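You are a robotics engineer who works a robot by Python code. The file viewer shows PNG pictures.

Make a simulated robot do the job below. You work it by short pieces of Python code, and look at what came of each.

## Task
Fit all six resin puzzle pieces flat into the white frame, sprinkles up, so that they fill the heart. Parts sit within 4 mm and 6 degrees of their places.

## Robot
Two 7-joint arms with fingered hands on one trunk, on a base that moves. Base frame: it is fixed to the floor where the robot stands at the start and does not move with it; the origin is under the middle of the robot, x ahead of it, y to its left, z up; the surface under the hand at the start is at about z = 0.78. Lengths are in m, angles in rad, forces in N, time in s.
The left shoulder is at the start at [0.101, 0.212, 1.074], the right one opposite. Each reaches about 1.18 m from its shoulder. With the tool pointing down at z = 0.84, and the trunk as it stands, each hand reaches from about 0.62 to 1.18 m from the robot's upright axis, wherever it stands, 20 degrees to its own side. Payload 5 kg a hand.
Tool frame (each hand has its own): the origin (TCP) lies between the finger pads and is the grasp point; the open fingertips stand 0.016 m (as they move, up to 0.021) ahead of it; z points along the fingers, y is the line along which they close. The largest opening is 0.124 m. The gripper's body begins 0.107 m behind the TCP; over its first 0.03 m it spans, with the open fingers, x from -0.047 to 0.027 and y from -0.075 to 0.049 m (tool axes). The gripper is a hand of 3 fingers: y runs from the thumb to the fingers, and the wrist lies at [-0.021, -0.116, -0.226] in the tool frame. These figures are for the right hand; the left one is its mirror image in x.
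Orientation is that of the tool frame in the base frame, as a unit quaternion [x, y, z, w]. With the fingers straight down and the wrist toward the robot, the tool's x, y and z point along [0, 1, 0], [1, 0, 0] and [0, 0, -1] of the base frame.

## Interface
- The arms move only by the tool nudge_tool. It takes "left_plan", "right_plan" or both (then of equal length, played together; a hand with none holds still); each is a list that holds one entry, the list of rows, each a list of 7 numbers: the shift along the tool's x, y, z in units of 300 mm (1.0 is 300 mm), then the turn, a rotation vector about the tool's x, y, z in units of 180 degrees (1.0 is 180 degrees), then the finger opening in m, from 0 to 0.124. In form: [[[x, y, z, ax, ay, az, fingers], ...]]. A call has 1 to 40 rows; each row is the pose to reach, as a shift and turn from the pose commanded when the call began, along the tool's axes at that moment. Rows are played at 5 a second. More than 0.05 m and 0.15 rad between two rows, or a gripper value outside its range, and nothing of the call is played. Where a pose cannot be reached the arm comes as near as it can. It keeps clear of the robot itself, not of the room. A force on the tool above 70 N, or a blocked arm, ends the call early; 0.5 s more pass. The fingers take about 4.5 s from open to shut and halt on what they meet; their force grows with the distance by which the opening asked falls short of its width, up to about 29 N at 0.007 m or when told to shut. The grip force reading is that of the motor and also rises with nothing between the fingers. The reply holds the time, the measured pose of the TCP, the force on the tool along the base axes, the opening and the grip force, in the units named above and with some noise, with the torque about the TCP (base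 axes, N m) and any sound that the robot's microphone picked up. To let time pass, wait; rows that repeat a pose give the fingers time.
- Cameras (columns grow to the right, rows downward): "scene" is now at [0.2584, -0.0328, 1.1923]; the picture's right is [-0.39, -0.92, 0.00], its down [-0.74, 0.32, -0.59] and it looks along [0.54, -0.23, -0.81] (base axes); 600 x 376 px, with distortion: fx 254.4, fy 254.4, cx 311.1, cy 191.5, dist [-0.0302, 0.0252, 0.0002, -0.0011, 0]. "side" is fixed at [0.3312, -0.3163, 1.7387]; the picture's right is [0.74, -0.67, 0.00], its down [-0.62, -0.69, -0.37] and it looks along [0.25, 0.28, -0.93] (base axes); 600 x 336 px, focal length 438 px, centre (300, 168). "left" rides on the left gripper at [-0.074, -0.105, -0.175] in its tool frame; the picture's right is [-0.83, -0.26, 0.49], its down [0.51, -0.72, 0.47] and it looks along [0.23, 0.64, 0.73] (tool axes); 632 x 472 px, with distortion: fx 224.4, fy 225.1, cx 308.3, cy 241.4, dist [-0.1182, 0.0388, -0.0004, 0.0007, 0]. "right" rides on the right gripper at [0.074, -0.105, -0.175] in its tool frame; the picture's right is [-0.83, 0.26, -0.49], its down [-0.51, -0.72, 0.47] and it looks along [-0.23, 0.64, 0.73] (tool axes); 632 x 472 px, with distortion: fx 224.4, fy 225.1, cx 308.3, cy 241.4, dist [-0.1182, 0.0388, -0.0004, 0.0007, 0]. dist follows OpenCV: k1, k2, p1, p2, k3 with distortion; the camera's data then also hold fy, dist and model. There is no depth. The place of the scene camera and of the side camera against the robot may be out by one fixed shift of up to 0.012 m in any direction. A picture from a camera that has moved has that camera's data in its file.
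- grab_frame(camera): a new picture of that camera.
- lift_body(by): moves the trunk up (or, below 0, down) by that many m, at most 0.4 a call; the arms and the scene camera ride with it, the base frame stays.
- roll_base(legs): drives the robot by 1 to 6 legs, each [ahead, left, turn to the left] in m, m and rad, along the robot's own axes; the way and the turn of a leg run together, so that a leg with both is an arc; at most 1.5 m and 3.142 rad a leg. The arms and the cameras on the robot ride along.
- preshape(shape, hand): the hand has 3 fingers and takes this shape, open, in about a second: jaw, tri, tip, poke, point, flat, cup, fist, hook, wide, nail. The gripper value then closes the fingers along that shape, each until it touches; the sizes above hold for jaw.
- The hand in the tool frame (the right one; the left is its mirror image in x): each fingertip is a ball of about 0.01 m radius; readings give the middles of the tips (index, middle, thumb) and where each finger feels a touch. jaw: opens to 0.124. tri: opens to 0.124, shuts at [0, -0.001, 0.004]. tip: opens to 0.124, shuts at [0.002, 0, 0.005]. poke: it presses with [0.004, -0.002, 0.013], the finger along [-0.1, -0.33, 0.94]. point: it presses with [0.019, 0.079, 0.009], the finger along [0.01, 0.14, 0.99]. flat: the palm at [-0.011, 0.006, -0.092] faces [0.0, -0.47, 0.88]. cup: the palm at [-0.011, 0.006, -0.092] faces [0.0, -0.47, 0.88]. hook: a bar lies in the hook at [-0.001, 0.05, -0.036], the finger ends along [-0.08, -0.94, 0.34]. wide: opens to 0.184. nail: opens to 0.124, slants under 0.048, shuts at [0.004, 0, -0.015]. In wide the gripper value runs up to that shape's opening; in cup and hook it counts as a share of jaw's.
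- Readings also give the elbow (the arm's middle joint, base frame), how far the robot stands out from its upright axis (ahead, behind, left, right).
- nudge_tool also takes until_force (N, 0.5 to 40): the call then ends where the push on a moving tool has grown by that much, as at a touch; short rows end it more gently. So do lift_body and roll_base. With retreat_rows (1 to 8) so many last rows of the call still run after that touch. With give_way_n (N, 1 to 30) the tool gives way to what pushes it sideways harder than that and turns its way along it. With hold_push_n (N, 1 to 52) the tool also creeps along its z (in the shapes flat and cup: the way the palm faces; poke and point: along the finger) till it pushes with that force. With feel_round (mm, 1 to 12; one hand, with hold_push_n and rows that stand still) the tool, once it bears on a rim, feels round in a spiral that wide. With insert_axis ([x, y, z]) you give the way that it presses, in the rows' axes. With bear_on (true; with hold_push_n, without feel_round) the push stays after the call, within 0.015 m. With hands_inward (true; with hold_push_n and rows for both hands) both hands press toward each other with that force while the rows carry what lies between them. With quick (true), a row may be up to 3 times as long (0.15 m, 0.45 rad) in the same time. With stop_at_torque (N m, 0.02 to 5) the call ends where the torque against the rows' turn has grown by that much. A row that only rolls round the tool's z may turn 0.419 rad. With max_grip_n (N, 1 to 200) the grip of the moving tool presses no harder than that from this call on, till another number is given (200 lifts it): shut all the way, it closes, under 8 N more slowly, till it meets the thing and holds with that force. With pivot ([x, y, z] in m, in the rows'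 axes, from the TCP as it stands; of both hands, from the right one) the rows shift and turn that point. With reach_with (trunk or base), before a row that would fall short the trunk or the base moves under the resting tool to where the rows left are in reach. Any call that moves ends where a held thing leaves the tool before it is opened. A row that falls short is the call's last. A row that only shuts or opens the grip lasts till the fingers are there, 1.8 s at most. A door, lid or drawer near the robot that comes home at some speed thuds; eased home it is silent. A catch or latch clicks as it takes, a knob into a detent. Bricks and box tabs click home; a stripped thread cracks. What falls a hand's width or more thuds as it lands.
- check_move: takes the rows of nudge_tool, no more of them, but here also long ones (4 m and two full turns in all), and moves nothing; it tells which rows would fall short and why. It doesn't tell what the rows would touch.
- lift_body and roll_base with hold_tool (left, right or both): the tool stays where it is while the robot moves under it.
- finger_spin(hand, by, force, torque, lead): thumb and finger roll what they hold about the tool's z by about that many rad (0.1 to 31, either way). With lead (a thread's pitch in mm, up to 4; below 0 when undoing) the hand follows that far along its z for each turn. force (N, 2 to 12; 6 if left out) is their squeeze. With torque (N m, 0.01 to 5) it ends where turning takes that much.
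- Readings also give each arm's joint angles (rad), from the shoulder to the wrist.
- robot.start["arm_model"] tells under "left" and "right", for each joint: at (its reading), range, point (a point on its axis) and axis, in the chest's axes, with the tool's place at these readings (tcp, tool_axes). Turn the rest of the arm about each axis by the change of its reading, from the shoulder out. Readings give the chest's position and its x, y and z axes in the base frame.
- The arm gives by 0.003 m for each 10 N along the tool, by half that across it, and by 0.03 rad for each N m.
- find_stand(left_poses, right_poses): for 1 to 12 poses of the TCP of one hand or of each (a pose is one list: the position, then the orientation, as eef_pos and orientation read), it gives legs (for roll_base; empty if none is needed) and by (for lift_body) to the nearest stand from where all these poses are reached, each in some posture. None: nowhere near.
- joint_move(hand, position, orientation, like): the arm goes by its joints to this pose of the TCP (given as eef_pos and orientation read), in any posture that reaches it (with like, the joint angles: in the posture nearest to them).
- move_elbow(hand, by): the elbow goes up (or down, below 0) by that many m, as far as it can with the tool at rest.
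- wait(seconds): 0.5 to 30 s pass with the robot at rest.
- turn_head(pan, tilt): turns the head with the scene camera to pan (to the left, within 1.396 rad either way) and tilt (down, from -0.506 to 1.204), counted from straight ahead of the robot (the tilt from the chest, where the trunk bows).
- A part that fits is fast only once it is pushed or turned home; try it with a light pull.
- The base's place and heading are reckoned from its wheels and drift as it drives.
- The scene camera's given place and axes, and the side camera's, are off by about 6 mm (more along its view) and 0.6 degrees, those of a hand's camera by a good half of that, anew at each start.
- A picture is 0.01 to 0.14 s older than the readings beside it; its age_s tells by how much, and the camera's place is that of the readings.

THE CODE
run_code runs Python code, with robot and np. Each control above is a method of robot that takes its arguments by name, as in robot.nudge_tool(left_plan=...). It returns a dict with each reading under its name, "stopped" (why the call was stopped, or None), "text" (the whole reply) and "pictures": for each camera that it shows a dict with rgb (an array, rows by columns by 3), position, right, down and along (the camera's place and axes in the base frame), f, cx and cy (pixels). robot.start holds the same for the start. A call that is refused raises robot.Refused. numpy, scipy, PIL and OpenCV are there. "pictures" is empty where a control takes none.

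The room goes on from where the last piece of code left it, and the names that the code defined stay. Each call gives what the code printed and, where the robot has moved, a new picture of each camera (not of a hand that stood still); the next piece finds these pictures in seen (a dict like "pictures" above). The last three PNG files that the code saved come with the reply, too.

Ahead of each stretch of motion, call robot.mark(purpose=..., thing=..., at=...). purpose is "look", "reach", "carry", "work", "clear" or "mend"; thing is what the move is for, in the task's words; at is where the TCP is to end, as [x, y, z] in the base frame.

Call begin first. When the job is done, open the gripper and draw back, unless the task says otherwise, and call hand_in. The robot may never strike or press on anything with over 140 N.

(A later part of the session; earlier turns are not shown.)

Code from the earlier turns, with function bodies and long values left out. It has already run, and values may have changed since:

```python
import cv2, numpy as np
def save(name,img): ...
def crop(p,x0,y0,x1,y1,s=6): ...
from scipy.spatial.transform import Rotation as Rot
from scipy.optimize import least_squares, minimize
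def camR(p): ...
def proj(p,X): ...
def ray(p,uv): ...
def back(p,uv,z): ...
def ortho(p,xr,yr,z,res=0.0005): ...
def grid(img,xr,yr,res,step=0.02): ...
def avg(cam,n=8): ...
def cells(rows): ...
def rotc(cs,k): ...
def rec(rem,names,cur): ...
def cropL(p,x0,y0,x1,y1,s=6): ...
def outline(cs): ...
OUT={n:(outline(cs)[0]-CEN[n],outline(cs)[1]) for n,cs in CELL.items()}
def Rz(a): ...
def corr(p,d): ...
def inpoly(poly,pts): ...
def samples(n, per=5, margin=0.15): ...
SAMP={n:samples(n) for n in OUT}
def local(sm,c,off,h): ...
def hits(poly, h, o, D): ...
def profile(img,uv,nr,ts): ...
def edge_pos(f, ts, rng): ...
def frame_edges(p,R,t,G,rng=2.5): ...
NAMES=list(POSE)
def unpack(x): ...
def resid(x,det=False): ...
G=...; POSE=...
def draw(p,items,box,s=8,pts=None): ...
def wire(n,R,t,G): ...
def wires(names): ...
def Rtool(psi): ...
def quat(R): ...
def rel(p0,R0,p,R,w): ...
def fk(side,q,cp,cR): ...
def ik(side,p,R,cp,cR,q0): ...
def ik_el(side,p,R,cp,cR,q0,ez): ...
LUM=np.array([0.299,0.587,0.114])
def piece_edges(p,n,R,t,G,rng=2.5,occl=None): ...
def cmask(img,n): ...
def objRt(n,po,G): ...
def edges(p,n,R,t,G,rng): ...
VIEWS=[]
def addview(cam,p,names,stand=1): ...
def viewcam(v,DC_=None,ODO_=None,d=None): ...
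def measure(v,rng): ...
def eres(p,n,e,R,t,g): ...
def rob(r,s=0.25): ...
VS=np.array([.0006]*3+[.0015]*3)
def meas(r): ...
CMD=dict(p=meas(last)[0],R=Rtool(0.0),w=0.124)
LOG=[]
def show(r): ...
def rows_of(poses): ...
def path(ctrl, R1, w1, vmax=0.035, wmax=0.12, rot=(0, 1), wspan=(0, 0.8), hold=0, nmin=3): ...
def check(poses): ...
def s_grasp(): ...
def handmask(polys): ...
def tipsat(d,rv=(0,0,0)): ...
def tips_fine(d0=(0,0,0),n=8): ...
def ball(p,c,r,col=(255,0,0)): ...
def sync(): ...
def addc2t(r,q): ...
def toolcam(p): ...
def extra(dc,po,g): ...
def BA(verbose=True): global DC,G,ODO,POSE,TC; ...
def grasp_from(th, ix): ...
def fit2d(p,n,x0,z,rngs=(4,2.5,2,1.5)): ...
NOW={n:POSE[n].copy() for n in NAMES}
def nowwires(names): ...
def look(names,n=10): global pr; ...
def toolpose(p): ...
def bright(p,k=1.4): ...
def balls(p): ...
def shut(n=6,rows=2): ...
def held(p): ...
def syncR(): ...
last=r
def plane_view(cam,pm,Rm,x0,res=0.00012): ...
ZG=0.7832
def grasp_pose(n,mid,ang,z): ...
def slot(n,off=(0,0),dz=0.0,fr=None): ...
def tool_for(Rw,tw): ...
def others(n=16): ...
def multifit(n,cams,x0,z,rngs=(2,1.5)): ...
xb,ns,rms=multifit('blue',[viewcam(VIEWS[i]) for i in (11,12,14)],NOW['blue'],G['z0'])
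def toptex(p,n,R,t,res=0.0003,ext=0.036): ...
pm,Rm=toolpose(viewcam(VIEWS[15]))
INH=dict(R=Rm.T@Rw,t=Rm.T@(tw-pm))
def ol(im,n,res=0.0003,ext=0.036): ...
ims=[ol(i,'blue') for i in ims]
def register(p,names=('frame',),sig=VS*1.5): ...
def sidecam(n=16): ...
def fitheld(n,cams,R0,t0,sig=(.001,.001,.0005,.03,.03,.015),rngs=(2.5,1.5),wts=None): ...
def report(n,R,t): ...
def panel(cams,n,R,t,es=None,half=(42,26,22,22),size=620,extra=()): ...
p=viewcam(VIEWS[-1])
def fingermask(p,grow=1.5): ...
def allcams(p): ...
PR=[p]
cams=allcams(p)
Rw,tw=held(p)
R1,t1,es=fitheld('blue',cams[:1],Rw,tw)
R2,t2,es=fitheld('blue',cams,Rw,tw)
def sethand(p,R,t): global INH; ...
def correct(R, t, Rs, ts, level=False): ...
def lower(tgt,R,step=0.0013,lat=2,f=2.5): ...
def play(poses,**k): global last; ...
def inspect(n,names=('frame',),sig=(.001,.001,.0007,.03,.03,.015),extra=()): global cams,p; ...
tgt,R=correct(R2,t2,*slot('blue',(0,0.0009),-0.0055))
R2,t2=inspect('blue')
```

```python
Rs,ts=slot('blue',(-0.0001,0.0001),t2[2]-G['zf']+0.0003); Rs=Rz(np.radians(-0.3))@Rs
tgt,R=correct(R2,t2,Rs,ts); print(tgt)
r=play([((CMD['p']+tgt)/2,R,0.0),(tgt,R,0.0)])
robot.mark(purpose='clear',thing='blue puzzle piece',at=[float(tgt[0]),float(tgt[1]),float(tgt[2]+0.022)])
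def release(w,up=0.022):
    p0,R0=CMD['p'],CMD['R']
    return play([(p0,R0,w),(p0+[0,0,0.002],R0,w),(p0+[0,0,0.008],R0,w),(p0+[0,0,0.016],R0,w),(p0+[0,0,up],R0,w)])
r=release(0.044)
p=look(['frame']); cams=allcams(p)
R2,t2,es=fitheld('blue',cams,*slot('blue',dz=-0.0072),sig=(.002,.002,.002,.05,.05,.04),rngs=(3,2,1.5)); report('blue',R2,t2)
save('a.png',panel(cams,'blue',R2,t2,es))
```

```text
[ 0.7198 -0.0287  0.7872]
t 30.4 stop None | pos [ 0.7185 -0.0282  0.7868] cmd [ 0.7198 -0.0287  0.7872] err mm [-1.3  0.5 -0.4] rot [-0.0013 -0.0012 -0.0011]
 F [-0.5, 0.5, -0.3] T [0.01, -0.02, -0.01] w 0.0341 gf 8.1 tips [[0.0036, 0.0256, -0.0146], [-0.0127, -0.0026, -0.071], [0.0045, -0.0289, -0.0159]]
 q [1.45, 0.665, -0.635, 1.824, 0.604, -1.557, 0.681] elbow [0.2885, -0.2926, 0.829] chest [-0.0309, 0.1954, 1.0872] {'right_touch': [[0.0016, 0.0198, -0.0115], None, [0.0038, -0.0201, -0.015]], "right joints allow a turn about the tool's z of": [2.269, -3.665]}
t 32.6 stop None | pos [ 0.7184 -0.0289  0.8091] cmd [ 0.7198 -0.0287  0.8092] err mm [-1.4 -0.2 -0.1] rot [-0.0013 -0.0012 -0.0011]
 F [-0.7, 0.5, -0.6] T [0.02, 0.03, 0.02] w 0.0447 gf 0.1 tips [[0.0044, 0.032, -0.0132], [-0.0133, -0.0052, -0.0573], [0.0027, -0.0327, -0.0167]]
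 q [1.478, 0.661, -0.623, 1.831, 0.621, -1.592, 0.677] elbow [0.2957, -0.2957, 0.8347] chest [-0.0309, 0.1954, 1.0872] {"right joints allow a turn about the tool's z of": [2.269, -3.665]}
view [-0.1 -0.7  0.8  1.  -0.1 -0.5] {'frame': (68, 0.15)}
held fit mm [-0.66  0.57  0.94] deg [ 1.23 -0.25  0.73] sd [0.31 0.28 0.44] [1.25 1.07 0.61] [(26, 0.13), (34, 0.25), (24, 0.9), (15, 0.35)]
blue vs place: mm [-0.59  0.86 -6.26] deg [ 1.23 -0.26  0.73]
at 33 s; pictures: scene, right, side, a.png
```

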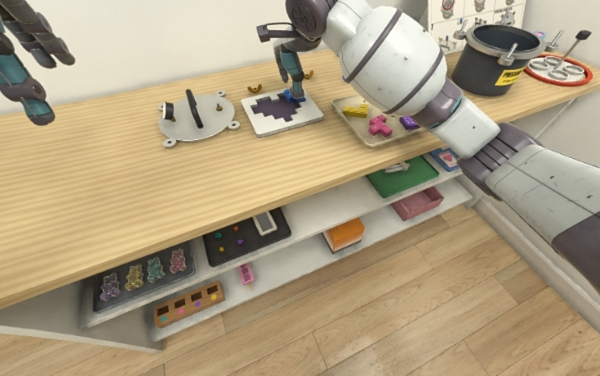

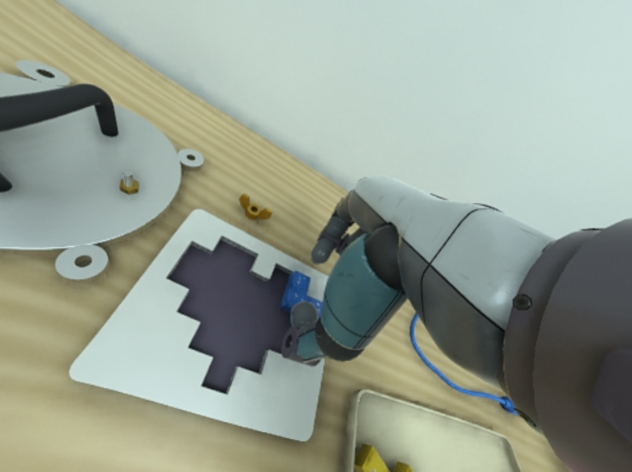

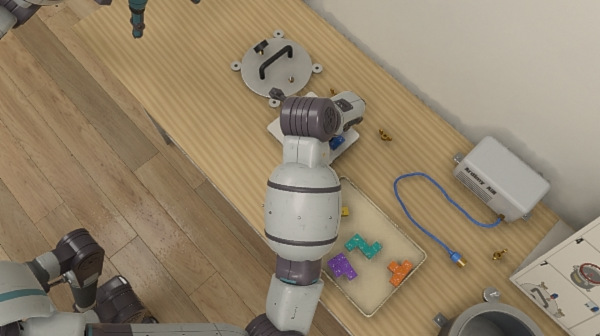

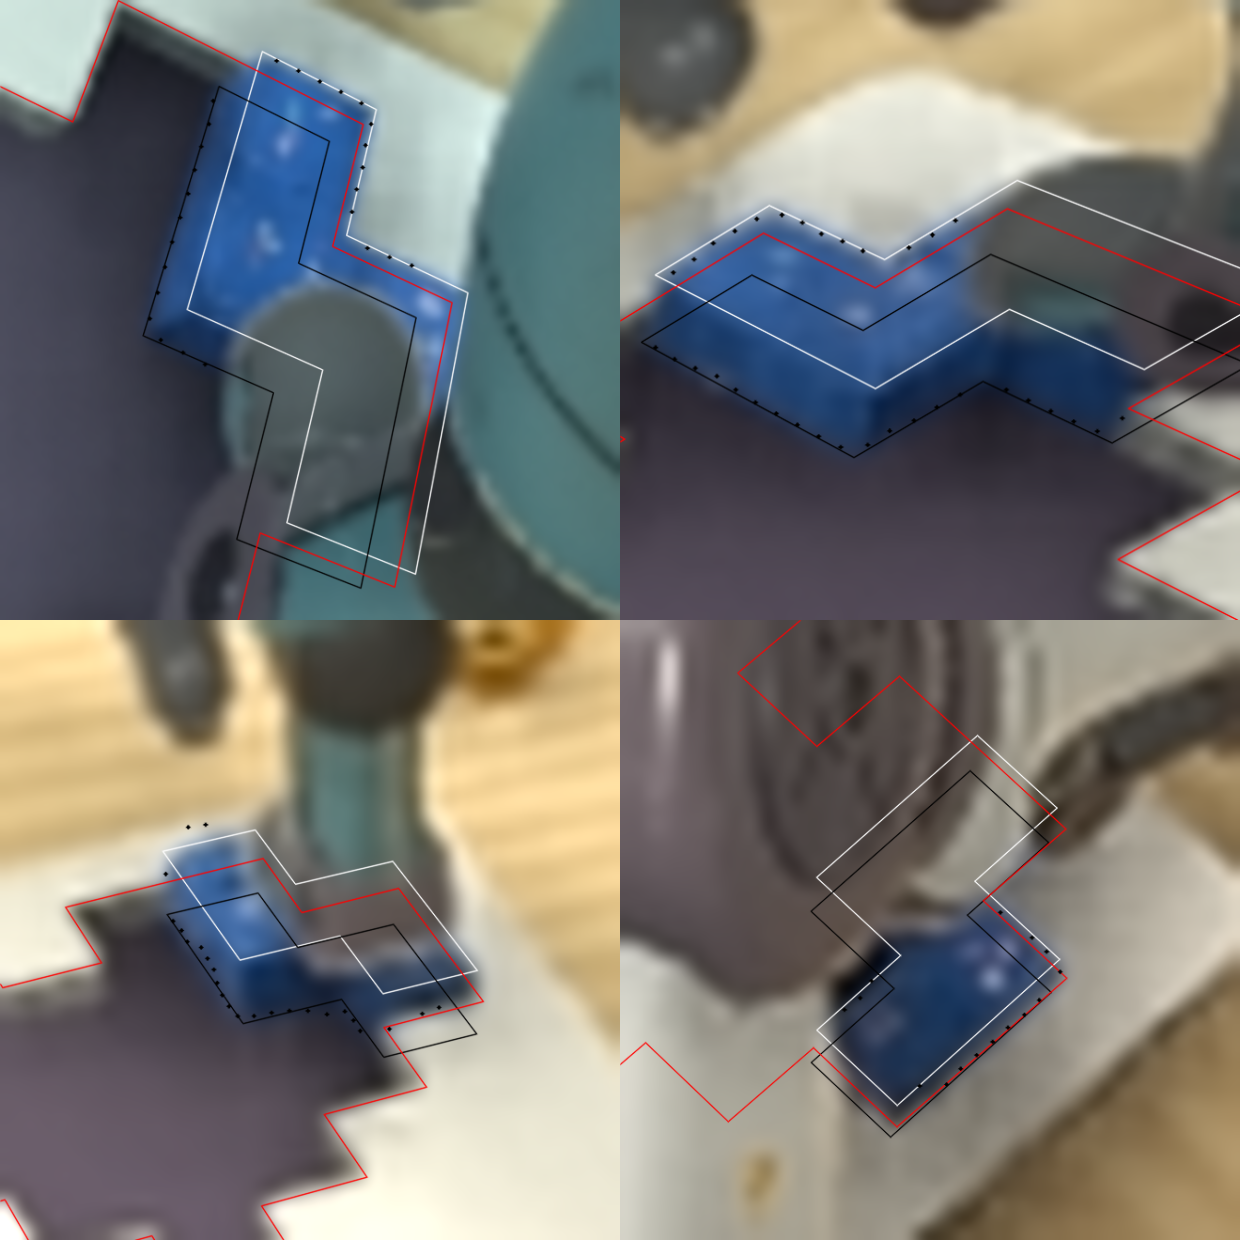

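```python
def pocket_depth(p):
    sm=SAMP['frame']; sm=sm[sm[:,8]==0].copy(); sm[:,4]=0; R,t=objRt('frame',NOW['frame'],G); X=local(sm,G['c'],G['gf'],0)@R.T+t
    k=(sm[:,2]>0.5)&(sm[:,1]>-1.3); X=X[k]; ds=np.arange(-0.004,0.013,0.0001)
    uv=proj(p,X[:,None,:]-ds[None,:,None]*np.array([0,0,1.])).astype(np.float32); Y=(cv2.remap(p['rgb'].astype(np.float32),uv[...,0],uv[...,1],cv2.INTER_CUBIC)@LUM).mean(0)
    g_=-np.gradient(Y); return ds[g_[:70].argmax()],ds[80+g_[80:].argmax()]
for i in (17,18,19): print(pocket_depth(viewcam(VIEWS[i])))
tgt,R=grasp_pose('yellow',(-0.005,0.0055),0.0,ZG); print(tgt)
robot.mark(purpose='reach',thing='yellow puzzle piece',at=[float(a) for a in tgt])
hv=tgt+[0,0,0.026]
ps=path([CMD['p']+[-0.01,-0.01,0.025],hv+[0.01,0.01,0.03],hv],R,0.027,rot=(0,0.9),wspan=(0,0.7))
if check(ps): r=play(ps)
p=look(['frame','pink'])
xb,e,rms=fit2d(p,'yellow',NOW['yellow'],G['z0']); print(xb,NOW['yellow'],rms,toolpose(p)[0])
save('a.png',draw(bright(p,1.1),nowwires(['yellow','pink'])+balls(p),(230,225,380,395),6,e['uv'] if e else None))
```

```text
(np.float64(0.0004999999999999918), np.float64(0.00759999999999998))
(np.float64(0.0004999999999999918), np.float64(0.00759999999999998))
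(np.float64(9.999999999999246e-05), np.float64(0.00759999999999998))
[ 0.5871 -0.1516  0.7832]
8 rows: every row is in reach
t 34.7 stop None | pos [ 0.5869 -0.1502  0.809 ] cmd [ 0.5871 -0.1516  0.8092] err mm [-0.2  1.4 -0.2] rot [0.0018 0.0009 0.0023]
 F [1.0, -0.3, 0.7] T [0.02, 0.01, -0.04] w 0.0265 gf 0.0 tips [[0.0055, 0.0233, -0.0136], [-0.0131, -0.0037, -0.0568], [0.0028, -0.0242, -0.0161]]
 q [1.243, 0.873, -0.447, 2.149, 0.522, -1.901, 1.157] elbow [0.1923, -0.3718, 0.8306] chest [-0.0308, 0.1955, 1.0873] {"right joints allow a turn about the tool's z of": [1.396, -4.363]}
view [ 0.  -1.2  0.7  0.5 -0.6 -1. ] {'frame': (89, 0.19), 'pink': (18, 0.13)}
[ 0.5892 -0.1575 -0.6123] [ 0.59   -0.1562 -0.6055] 0.22900673523750067 [ 0.5865 -0.1504  0.8096]
at 35 s; pictures: scene, right, side, a.png
```

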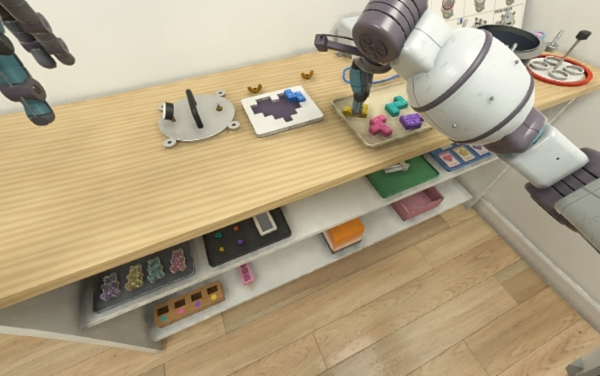

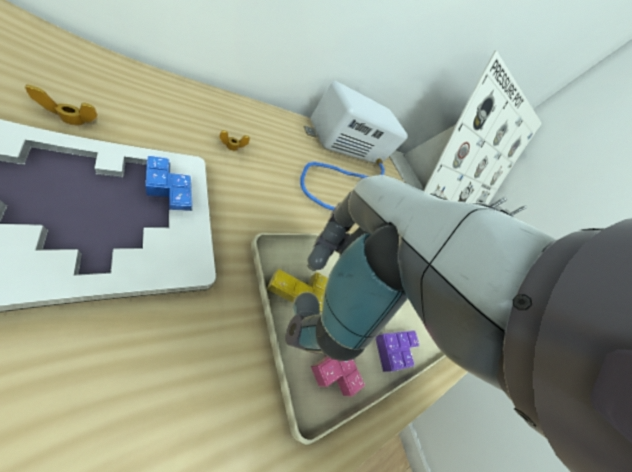

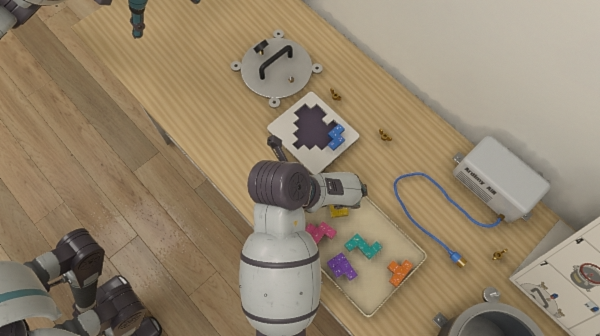

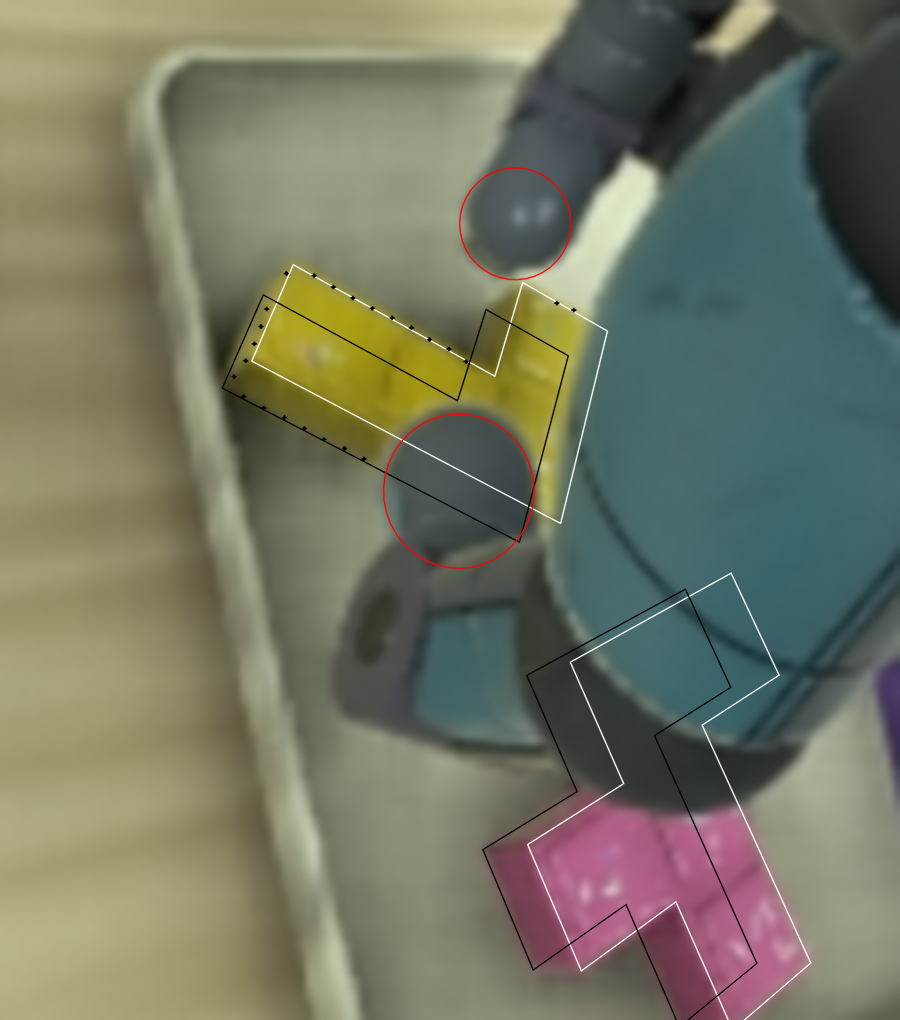

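```python
PLACED={}
_pe=piece_edges
def piece_edges(p,n,R,t,G,rng=2.5,occl=None):
    e=_pe(p,n,R,t,G,rng)
    if e is None or t[1]<-0.09: return e
    X=local(e['sm'],G['c'],-G['g'],G['h'])@R.T+t; ok=np.ones(len(X),bool)
    Rf,tf=objRt('frame',NOW['frame'],G); poly=OUT['frame'][0]*G['c']+OUT['frame'][1]*G['gf']; uv=proj(p,X)
    for d in (-0.3,0.7,1.7):
        Q=(back(p,uv+d*e['nr'],G['zf'])-tf)@Rf; ok&=(X[:,2]>G['zf'])|inpoly(poly,Q[:,:2])
        for m,(Rm_,tm_) in PLACED.items():
            if m==n: continue
            Q=(back(p,uv+d*e['nr'],tm_[2]+G['h'])-tm_)@Rm_
            ok&=(X[:,2]>tm_[2]+G['h']-0.0015)|~inpoly(OUT[m][0]*G['c']-OUT[m][1]*G['g'],Q[:,:2])
    if ok.sum()<4: return None
    return {a:b[ok] for a,b in e.items()}
DP=0.0073
def seat(n,cams,free=False):
    R0_,t0_=PLACED.get(n,slot(n,dz=-DP))
    R,t,es=fitheld(n,cams,R0_,t0_,sig=(.002,.002,.002,.05,.05,.04) if free else (.002,.002,1e-5,1e-4,1e-4,.04),rngs=(2.5,1.5),wts=[1,.7,.3,.7]); report(n,R,t)
    if not free: PLACED[n]=(R,t)
    return R,t,es
cams=allcams(p); cams[3]=register(cams[3])
seat('blue',cams,True); R2,t2,es=seat('blue',cams)
save('b.png',panel(cams,'blue',R2,t2,es))
pm,Rm=toolpose(p); err=pm-CMD['p']; print(err)
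tgt,R=grasp_pose('yellow',(-0.005,0.0055),0.0,ZG); tgt[:2]-=0.5*err[:2]
ps=path([tgt+[0,0,0.015],tgt],R,0.027,vmax=0.006)
r=play(ps,until_force=3.0)
p=look(['frame','pink']); print(toolpose(p)[0])
save('a.png',draw(bright(p,1.3),nowwires(['yellow'])+balls(p),(260,235,360,345),8))
```

```text
held fit mm [-0.56  0.15  0.87] deg [ 0.04 -0.44  0.72] sd [0.23 0.07 0.21] [0.59 0.53 0.23] [(45, 0.43), (45, 0.15), (39, 0.51), (27, 0.39)]
blue vs place: mm [-0.45  0.17 -6.43] deg [ 0.03 -0.44  0.72]
held fit mm [0.34 0.07 0.  ] deg [ 0.   -0.    0.74] sd [0.12 0.06 0.01] [0.01 0.01 0.21] [(45, 0.41), (46, 0.33), (34, 0.39), (26, 0.27)]
blue vs place: mm [ 0.34  0.07 -7.3 ] deg [ 0.   -0.    0.74]
[-0.0006  0.0012  0.0004]
t 36.4 stop None | pos [ 0.587  -0.1529  0.7835] cmd [ 0.5874 -0.1522  0.7832] err mm [-0.4 -0.7  0.3] rot [0.0018 0.0009 0.0023]
 F [-1.1, 0.1, -0.4] T [0.0, 0.03, 0.02] w 0.0265 gf 0.0 tips [[0.0055, 0.0233, -0.0136], [-0.0131, -0.0037, -0.0568], [0.0028, -0.0242, -0.0161]]
 q [1.197, 0.876, -0.454, 2.138, 0.492, -1.854, 1.164] elbow [0.1841, -0.375, 0.8228] chest [-0.0309, 0.1954, 1.0873] {"right joints allow a turn about the tool's z of": [1.396, -4.363]}
view [-1.  -1.6 -0.8 -1.   0.1 -0.3] {'frame': (78, 0.21), 'pink': (14, 0.22)}
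[ 0.5873 -0.1519  0.7832]
at 36 s; pictures: scene, right, side, b.png, a.png
```

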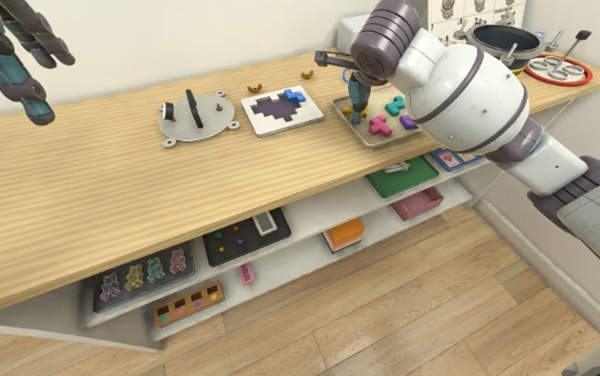

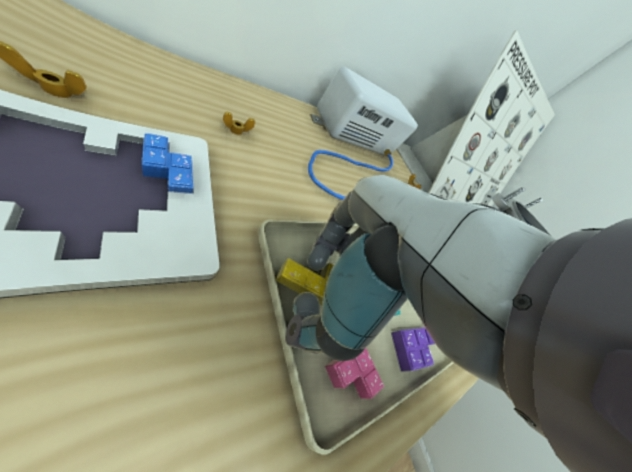

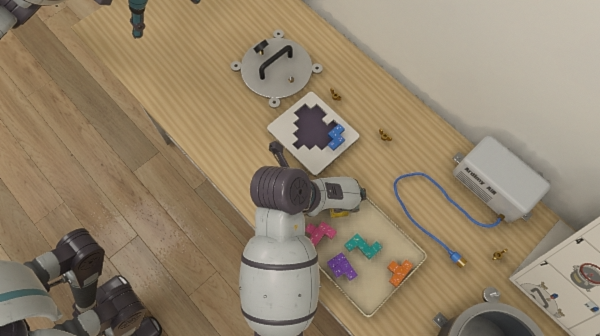

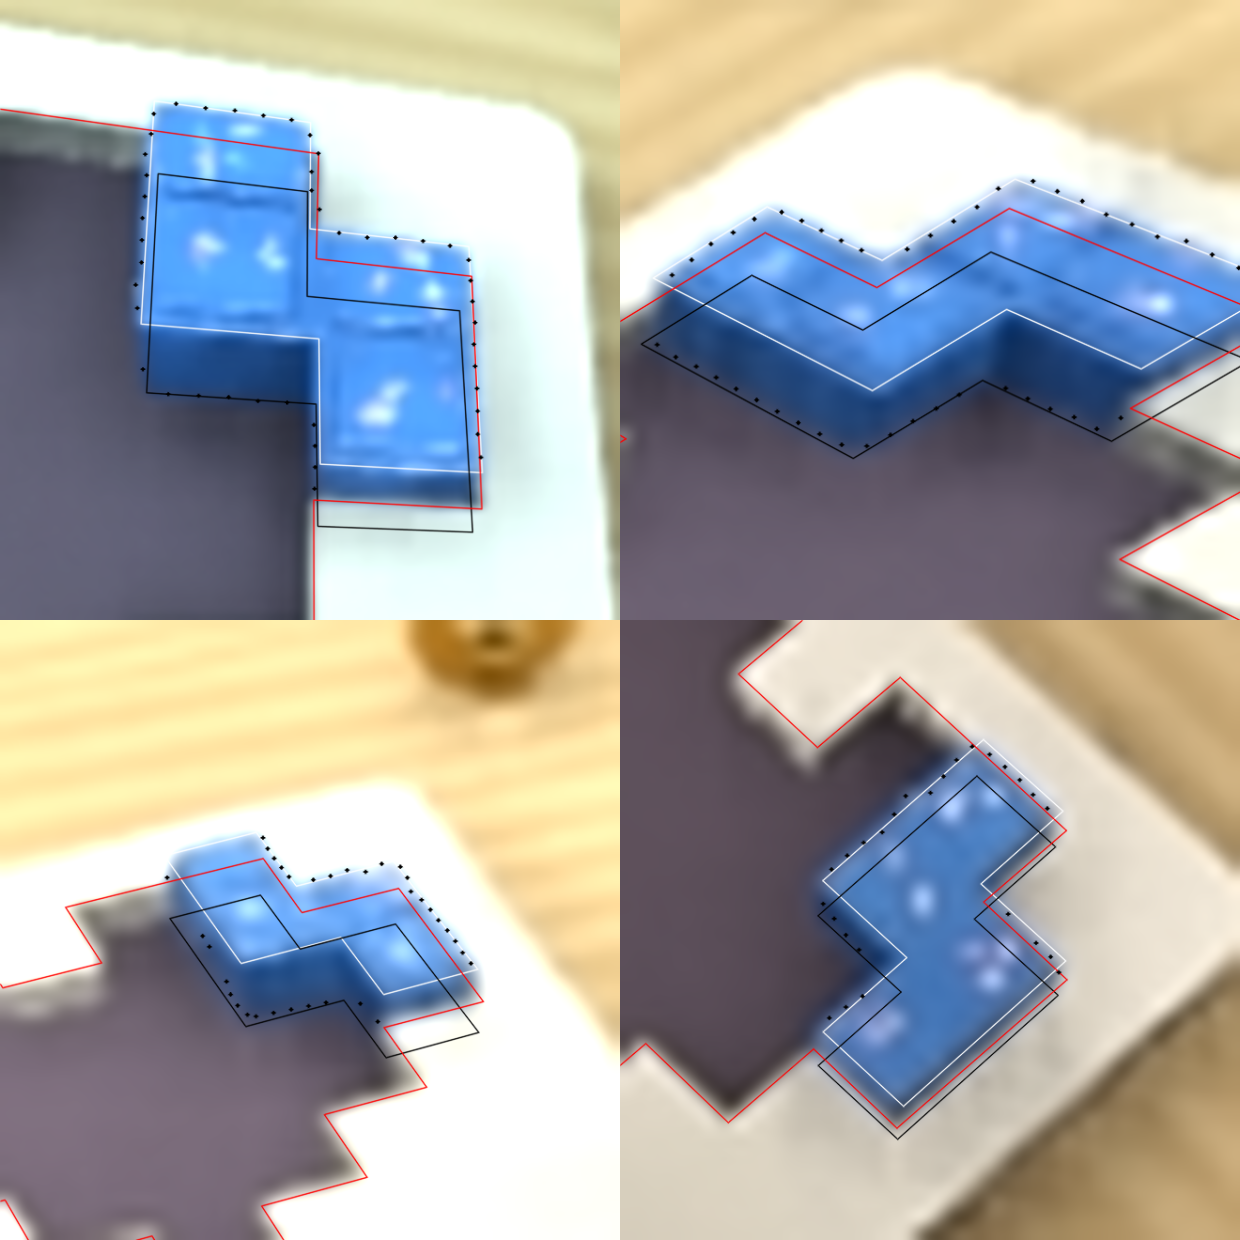

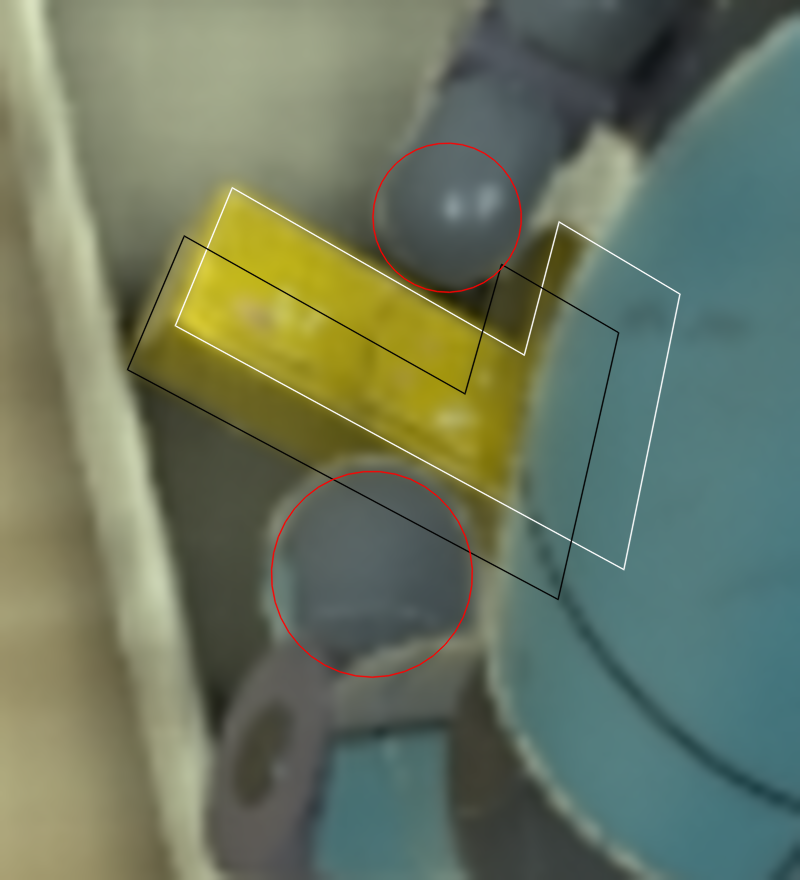

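```python
DP=0.0066; PLACED['blue']=(PLACED['blue'][0],PLACED['blue'][1]+[-0.0006,0,0.0007])
r=shut(8)
p=look(['frame','pink']); print(toolpose(p)[0])
Rw,tw=objRt('yellow',NOW['yellow'],G); sethand(p,Rw,tw)
save('a.png',draw(bright(p,1.3),nowwires(['yellow'])+balls(p),(260,235,360,345),8))
```

```text
t 37.9 stop None | pos [ 0.587  -0.1529  0.7835] cmd [ 0.5874 -0.1522  0.7832] err mm [-0.4 -0.7  0.3] rot [0.     0.     0.0023]
 F [0.3, -0.5, 0.1] T [0.01, -0.03, -0.04] w 0.0147 gf 7.9 tips [[0.006, 0.0165, -0.0147], [-0.0139, -0.0048, -0.0635], [0.0028, -0.0187, -0.0172]]
 q [1.197, 0.876, -0.454, 2.138, 0.492, -1.854, 1.164] elbow [0.1841, -0.375, 0.8228] chest [-0.0309, 0.1954, 1.0873] {'left_mean force': [0.06, -0.05, -0.15], 'right_mean force': [-0.12, 0.11, 0.2], 'right_touch': [[0.0052, 0.0077, -0.0139], None, [0.0044, -0.0106, -0.0168]], "right joints allow a turn about the tool's z of": [1.396, -4.363]}
view [-1.1 -1.6 -0.7 -1.2  0.1 -0.4] {'frame': (78, 0.22), 'pink': (14, 0.22)}
[ 0.5874 -0.1519  0.7832]
at 38 s; pictures: scene, right, side, a.png
```

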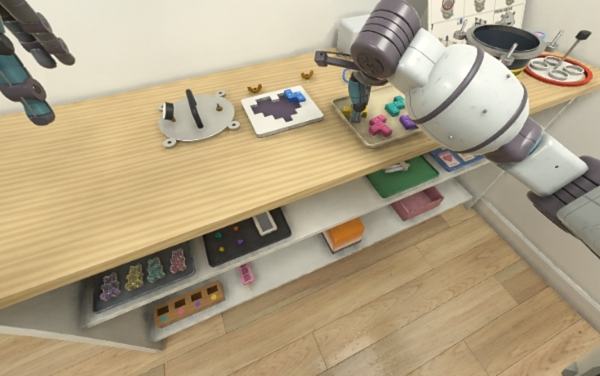

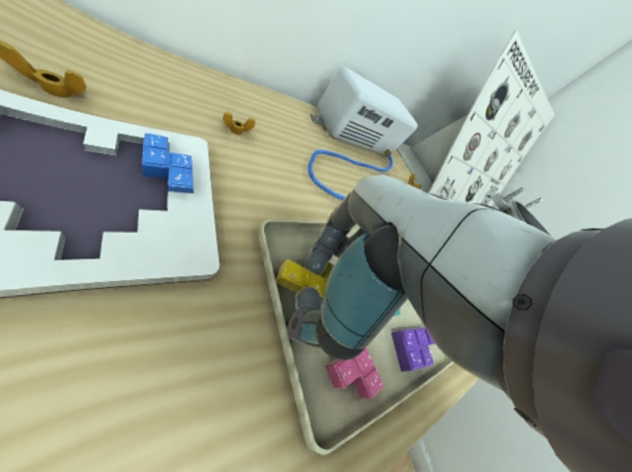

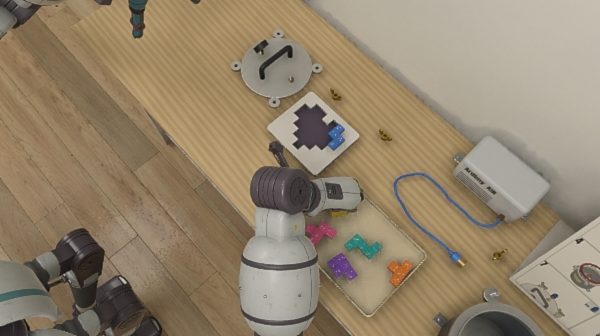

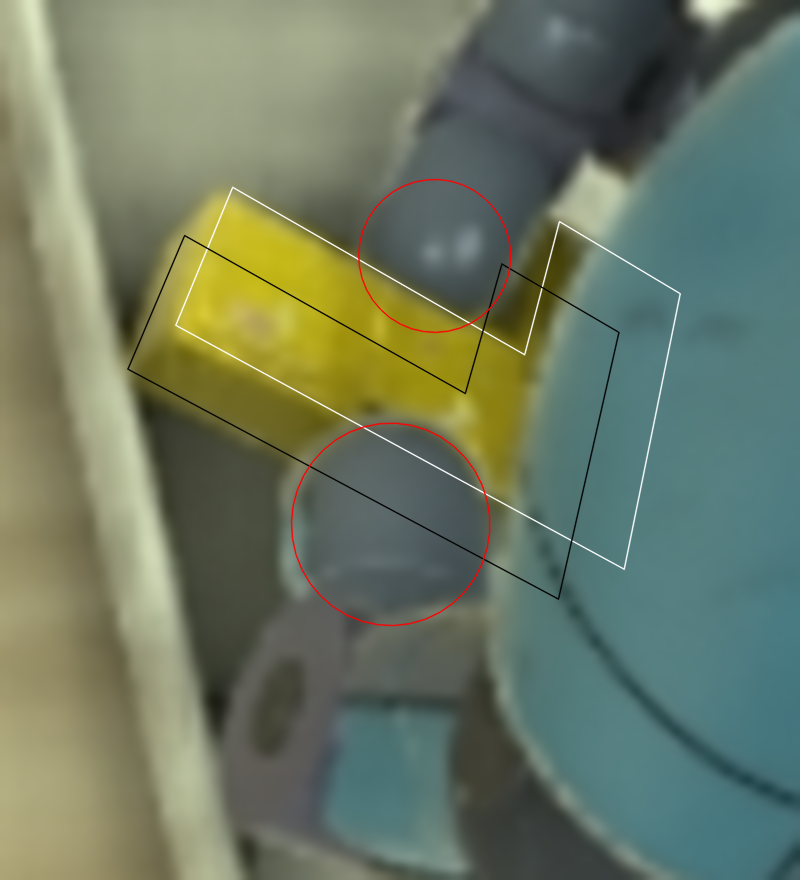

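```python
INH['t']=INH['t']+[0.0,-0.0011,0]
def carry(n,off,dz,up=0.035):
    tgt,R=tool_for(*slot(n,off,dz)); fin=tool_for(*slot(n,(0,0),-0.004))[0]; print(tgt)
    robot.mark(purpose='carry',thing=n+' puzzle piece',at=[float(a) for a in fin])
    p0=CMD['p']; zt=p0[2]+up+0.02
    ps=path([p0+[0,0,up],[*p0[:2],zt],[*tgt[:2],zt],tgt+[0,0,0.028],tgt+[0,0,0.014],tgt],R,0.0,vmax=0.03,rot=(0.1,0.85),hold=1)
    print(np.round([a[0] for a in ps],4).tolist())
    if check(ps): return play(ps)
def pw(): return sum([wire(m,*PLACED[m],G)[:1] for m in PLACED],[])
r=carry('yellow',(-0.003,0.003),0.005)
R2,t2=inspect('yellow',extra=pw())
```

```text
[ 0.6686 -0.0047  0.7956]
[[0.5875, -0.1521, 0.7887], [0.5895, -0.1485, 0.8047], [0.6003, -0.1288, 0.82], [0.6133, -0.1052, 0.8263], [0.6266, -0.0811, 0.8289], [0.6399, -0.0568, 0.8288], [0.6532, -0.0327, 0.8257], [0.6656, -0.0102, 0.816], [0.6686, -0.0047, 0.8012], [0.6686, -0.0047, 0.7956], [0.6686, -0.0047, 0.7956]]
11 rows: every row is in reach
t 40.3 stop None | pos [ 0.6681 -0.0036  0.7953] cmd [ 0.6686 -0.0047  0.7956] err mm [-0.5  1.1 -0.3] rot [ 0.0012  0.0045 -0.0005]
 F [-0.1, 0.2, -1.1] T [0.02, -0.02, -0.01] w 0.0134 gf 8.0 tips [[0.0047, 0.0152, -0.0142], [-0.0131, -0.0024, -0.0718], [0.0028, -0.0187, -0.0172]]
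 q [1.403, 0.684, -0.618, 1.965, 0.63, -1.618, 0.709] elbow [0.2714, -0.3022, 0.8158] chest [-0.0305, 0.1953, 1.0873] {'right_touch': [[0.0036, 0.0081, -0.0134], None, [0.0028, -0.0106, -0.0168]], "right joints allow a turn about the tool's z of": [2.094, -3.84]}
view [ 0.7 -0.4  0.8  0.3  0.6 -0.9] {'frame': (62, 0.11)}
yellow vs place: mm [-3.25  4.41  4.49] deg [ 0.01  0.2  -0.07]
held fit mm [0.2  0.89 0.13] deg [-0.57  0.57  0.92] sd [0.43 0.2  0.56] [1.1  1.33 0.63] [(21, 0.16)]
yellow vs place: mm [-3.18  5.16  4.62] deg [-0.56  0.78  0.85]
held fit mm [-0.05  0.83  0.31] deg [1.4  1.23 1.68] sd [0.29 0.16 0.33] [0.7  1.21 0.46] [(21, 0.19), (31, 0.25), (17, 0.16), (13, 0.47)]
yellow vs place: mm [-3.58  5.56  4.81] deg [1.42 1.41 1.61]
at 40 s; pictures: scene, right, side, a.png
```

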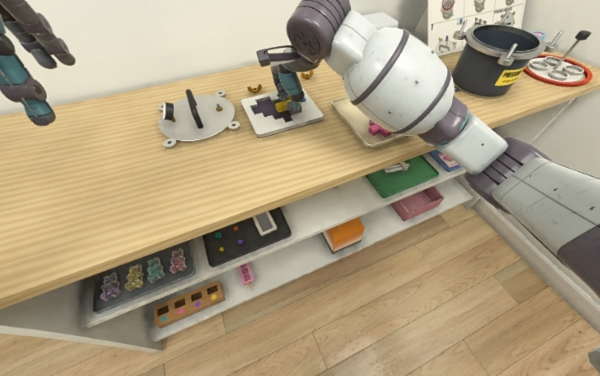

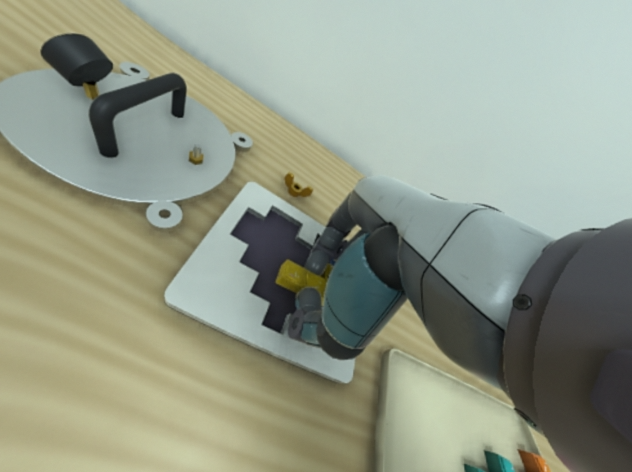

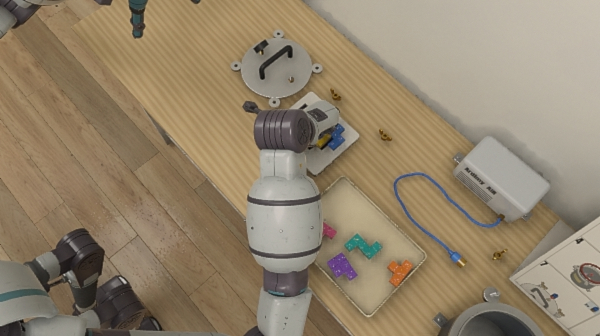

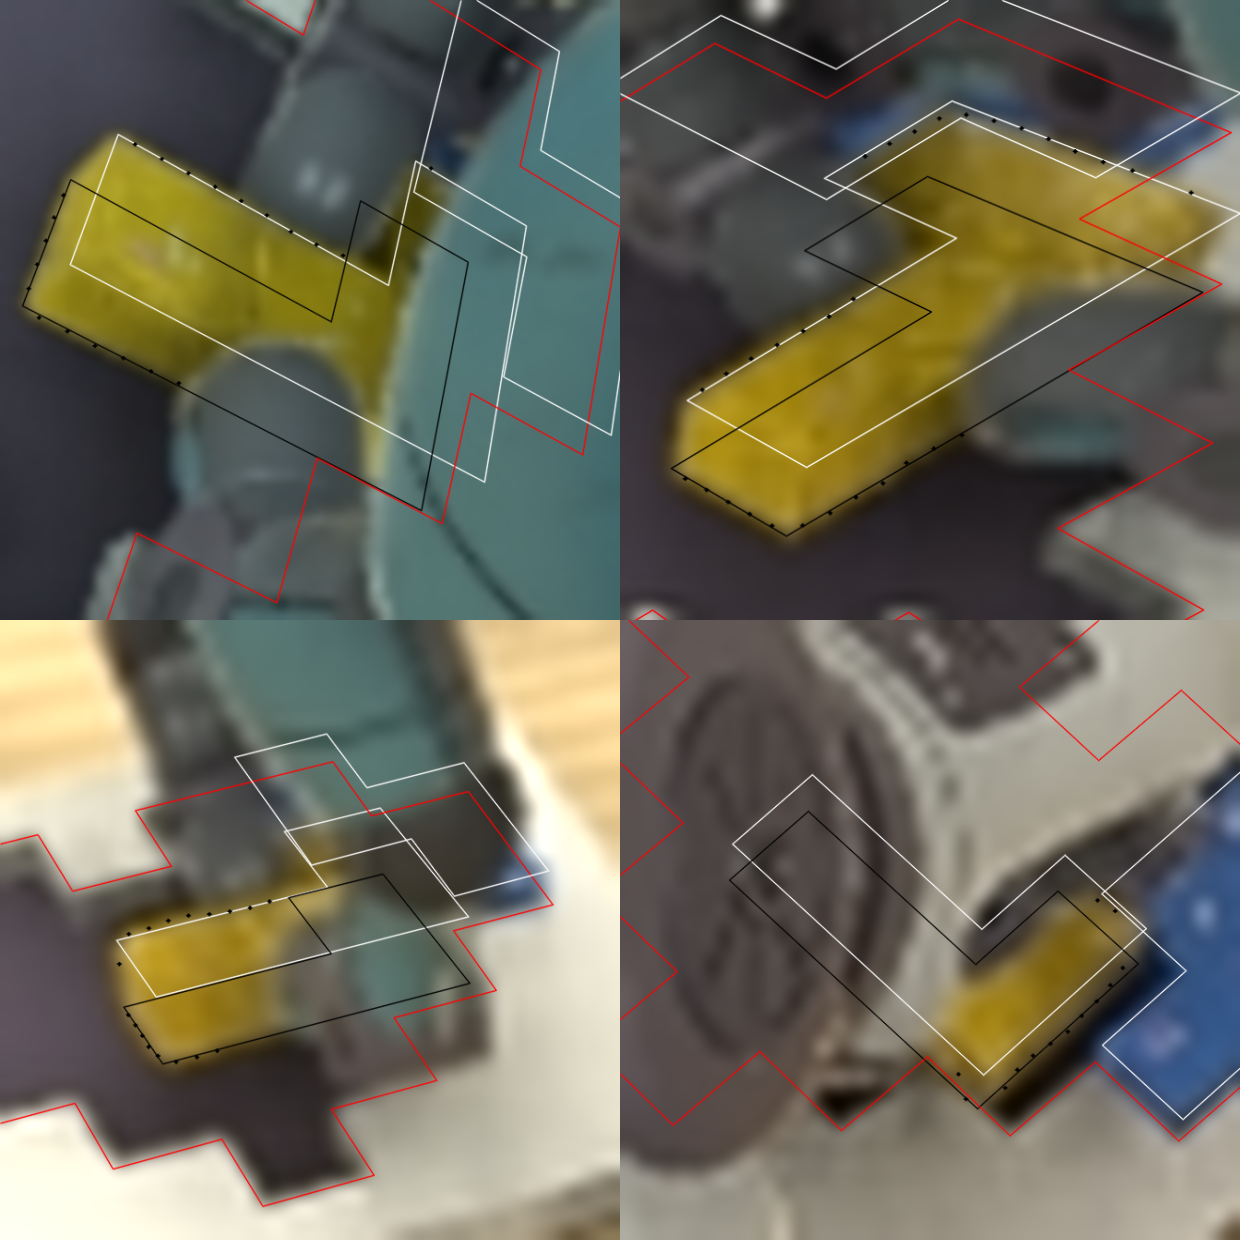

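```python
R2=Rz(np.radians(-0.3))@R2; t2=t2+[0.0002,-0.0002,-0.0001]; sethand(p,R2,t2)
tgt,R=correct(R2,t2,*slot('yellow',(0.0005,0.0010),-0.0075)); print(tgt)
r=lower(tgt,R)
R2,t2=inspect('yellow',extra=pw())
```

```text
[ 0.6725 -0.0089  0.7834]
t 42.6 stop None | pos [ 0.6721 -0.0087  0.784 ] cmd [ 0.6725 -0.0089  0.7834] err mm [-0.4  0.2  0.6] rot [ 0.0026  0.0003 -0.0031]
 F [0.3, 0.8, 1.2] T [0.0, -0.04, 0.02] w 0.0129 gf 8.0 tips [[0.0047, 0.0152, -0.0142], [-0.0131, -0.0024, -0.0718], [0.0029, -0.0196, -0.016]]
 q [1.389, 0.684, -0.62, 1.951, 0.607, -1.602, 0.721] elbow [0.2734, -0.3009, 0.8132] chest [-0.0306, 0.1954, 1.0873] {'right_touch': [[0.0029, 0.0074, -0.0121], None, [0.0019, -0.0112, -0.016]], "right joints allow a turn about the tool's z of": [0.698, -3.84]}
view [ 0.1 -0.5 -0.6  0.4  0.2  0.3] {'frame': (62, 0.1)}
yellow vs place: mm [ 1.22 -0.2  -6.42] deg [ 1.53  1.27 -0.01]
held fit mm [-0.45  0.17 -0.24] deg [-0.21 -0.23 -0.17] sd [0.44 0.22 0.58] [1.14 1.63 0.66] [(19, 0.17)]
yellow vs place: mm [ 0.82 -0.07 -6.66] deg [ 1.31  1.04 -0.17]
held fit mm [-0.6   0.23  0.12] deg [-0.38 -0.9  -0.09] sd [0.3  0.19 0.39] [0.75 1.29 0.5 ] [(19, 0.16), (30, 0.21), (17, 0.24), None]
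yellow vs place: mm [ 0.82 -0.05 -6.3 ] deg [ 1.14  0.38 -0.09]
at 43 s; pictures: scene, right, side, a.png
```

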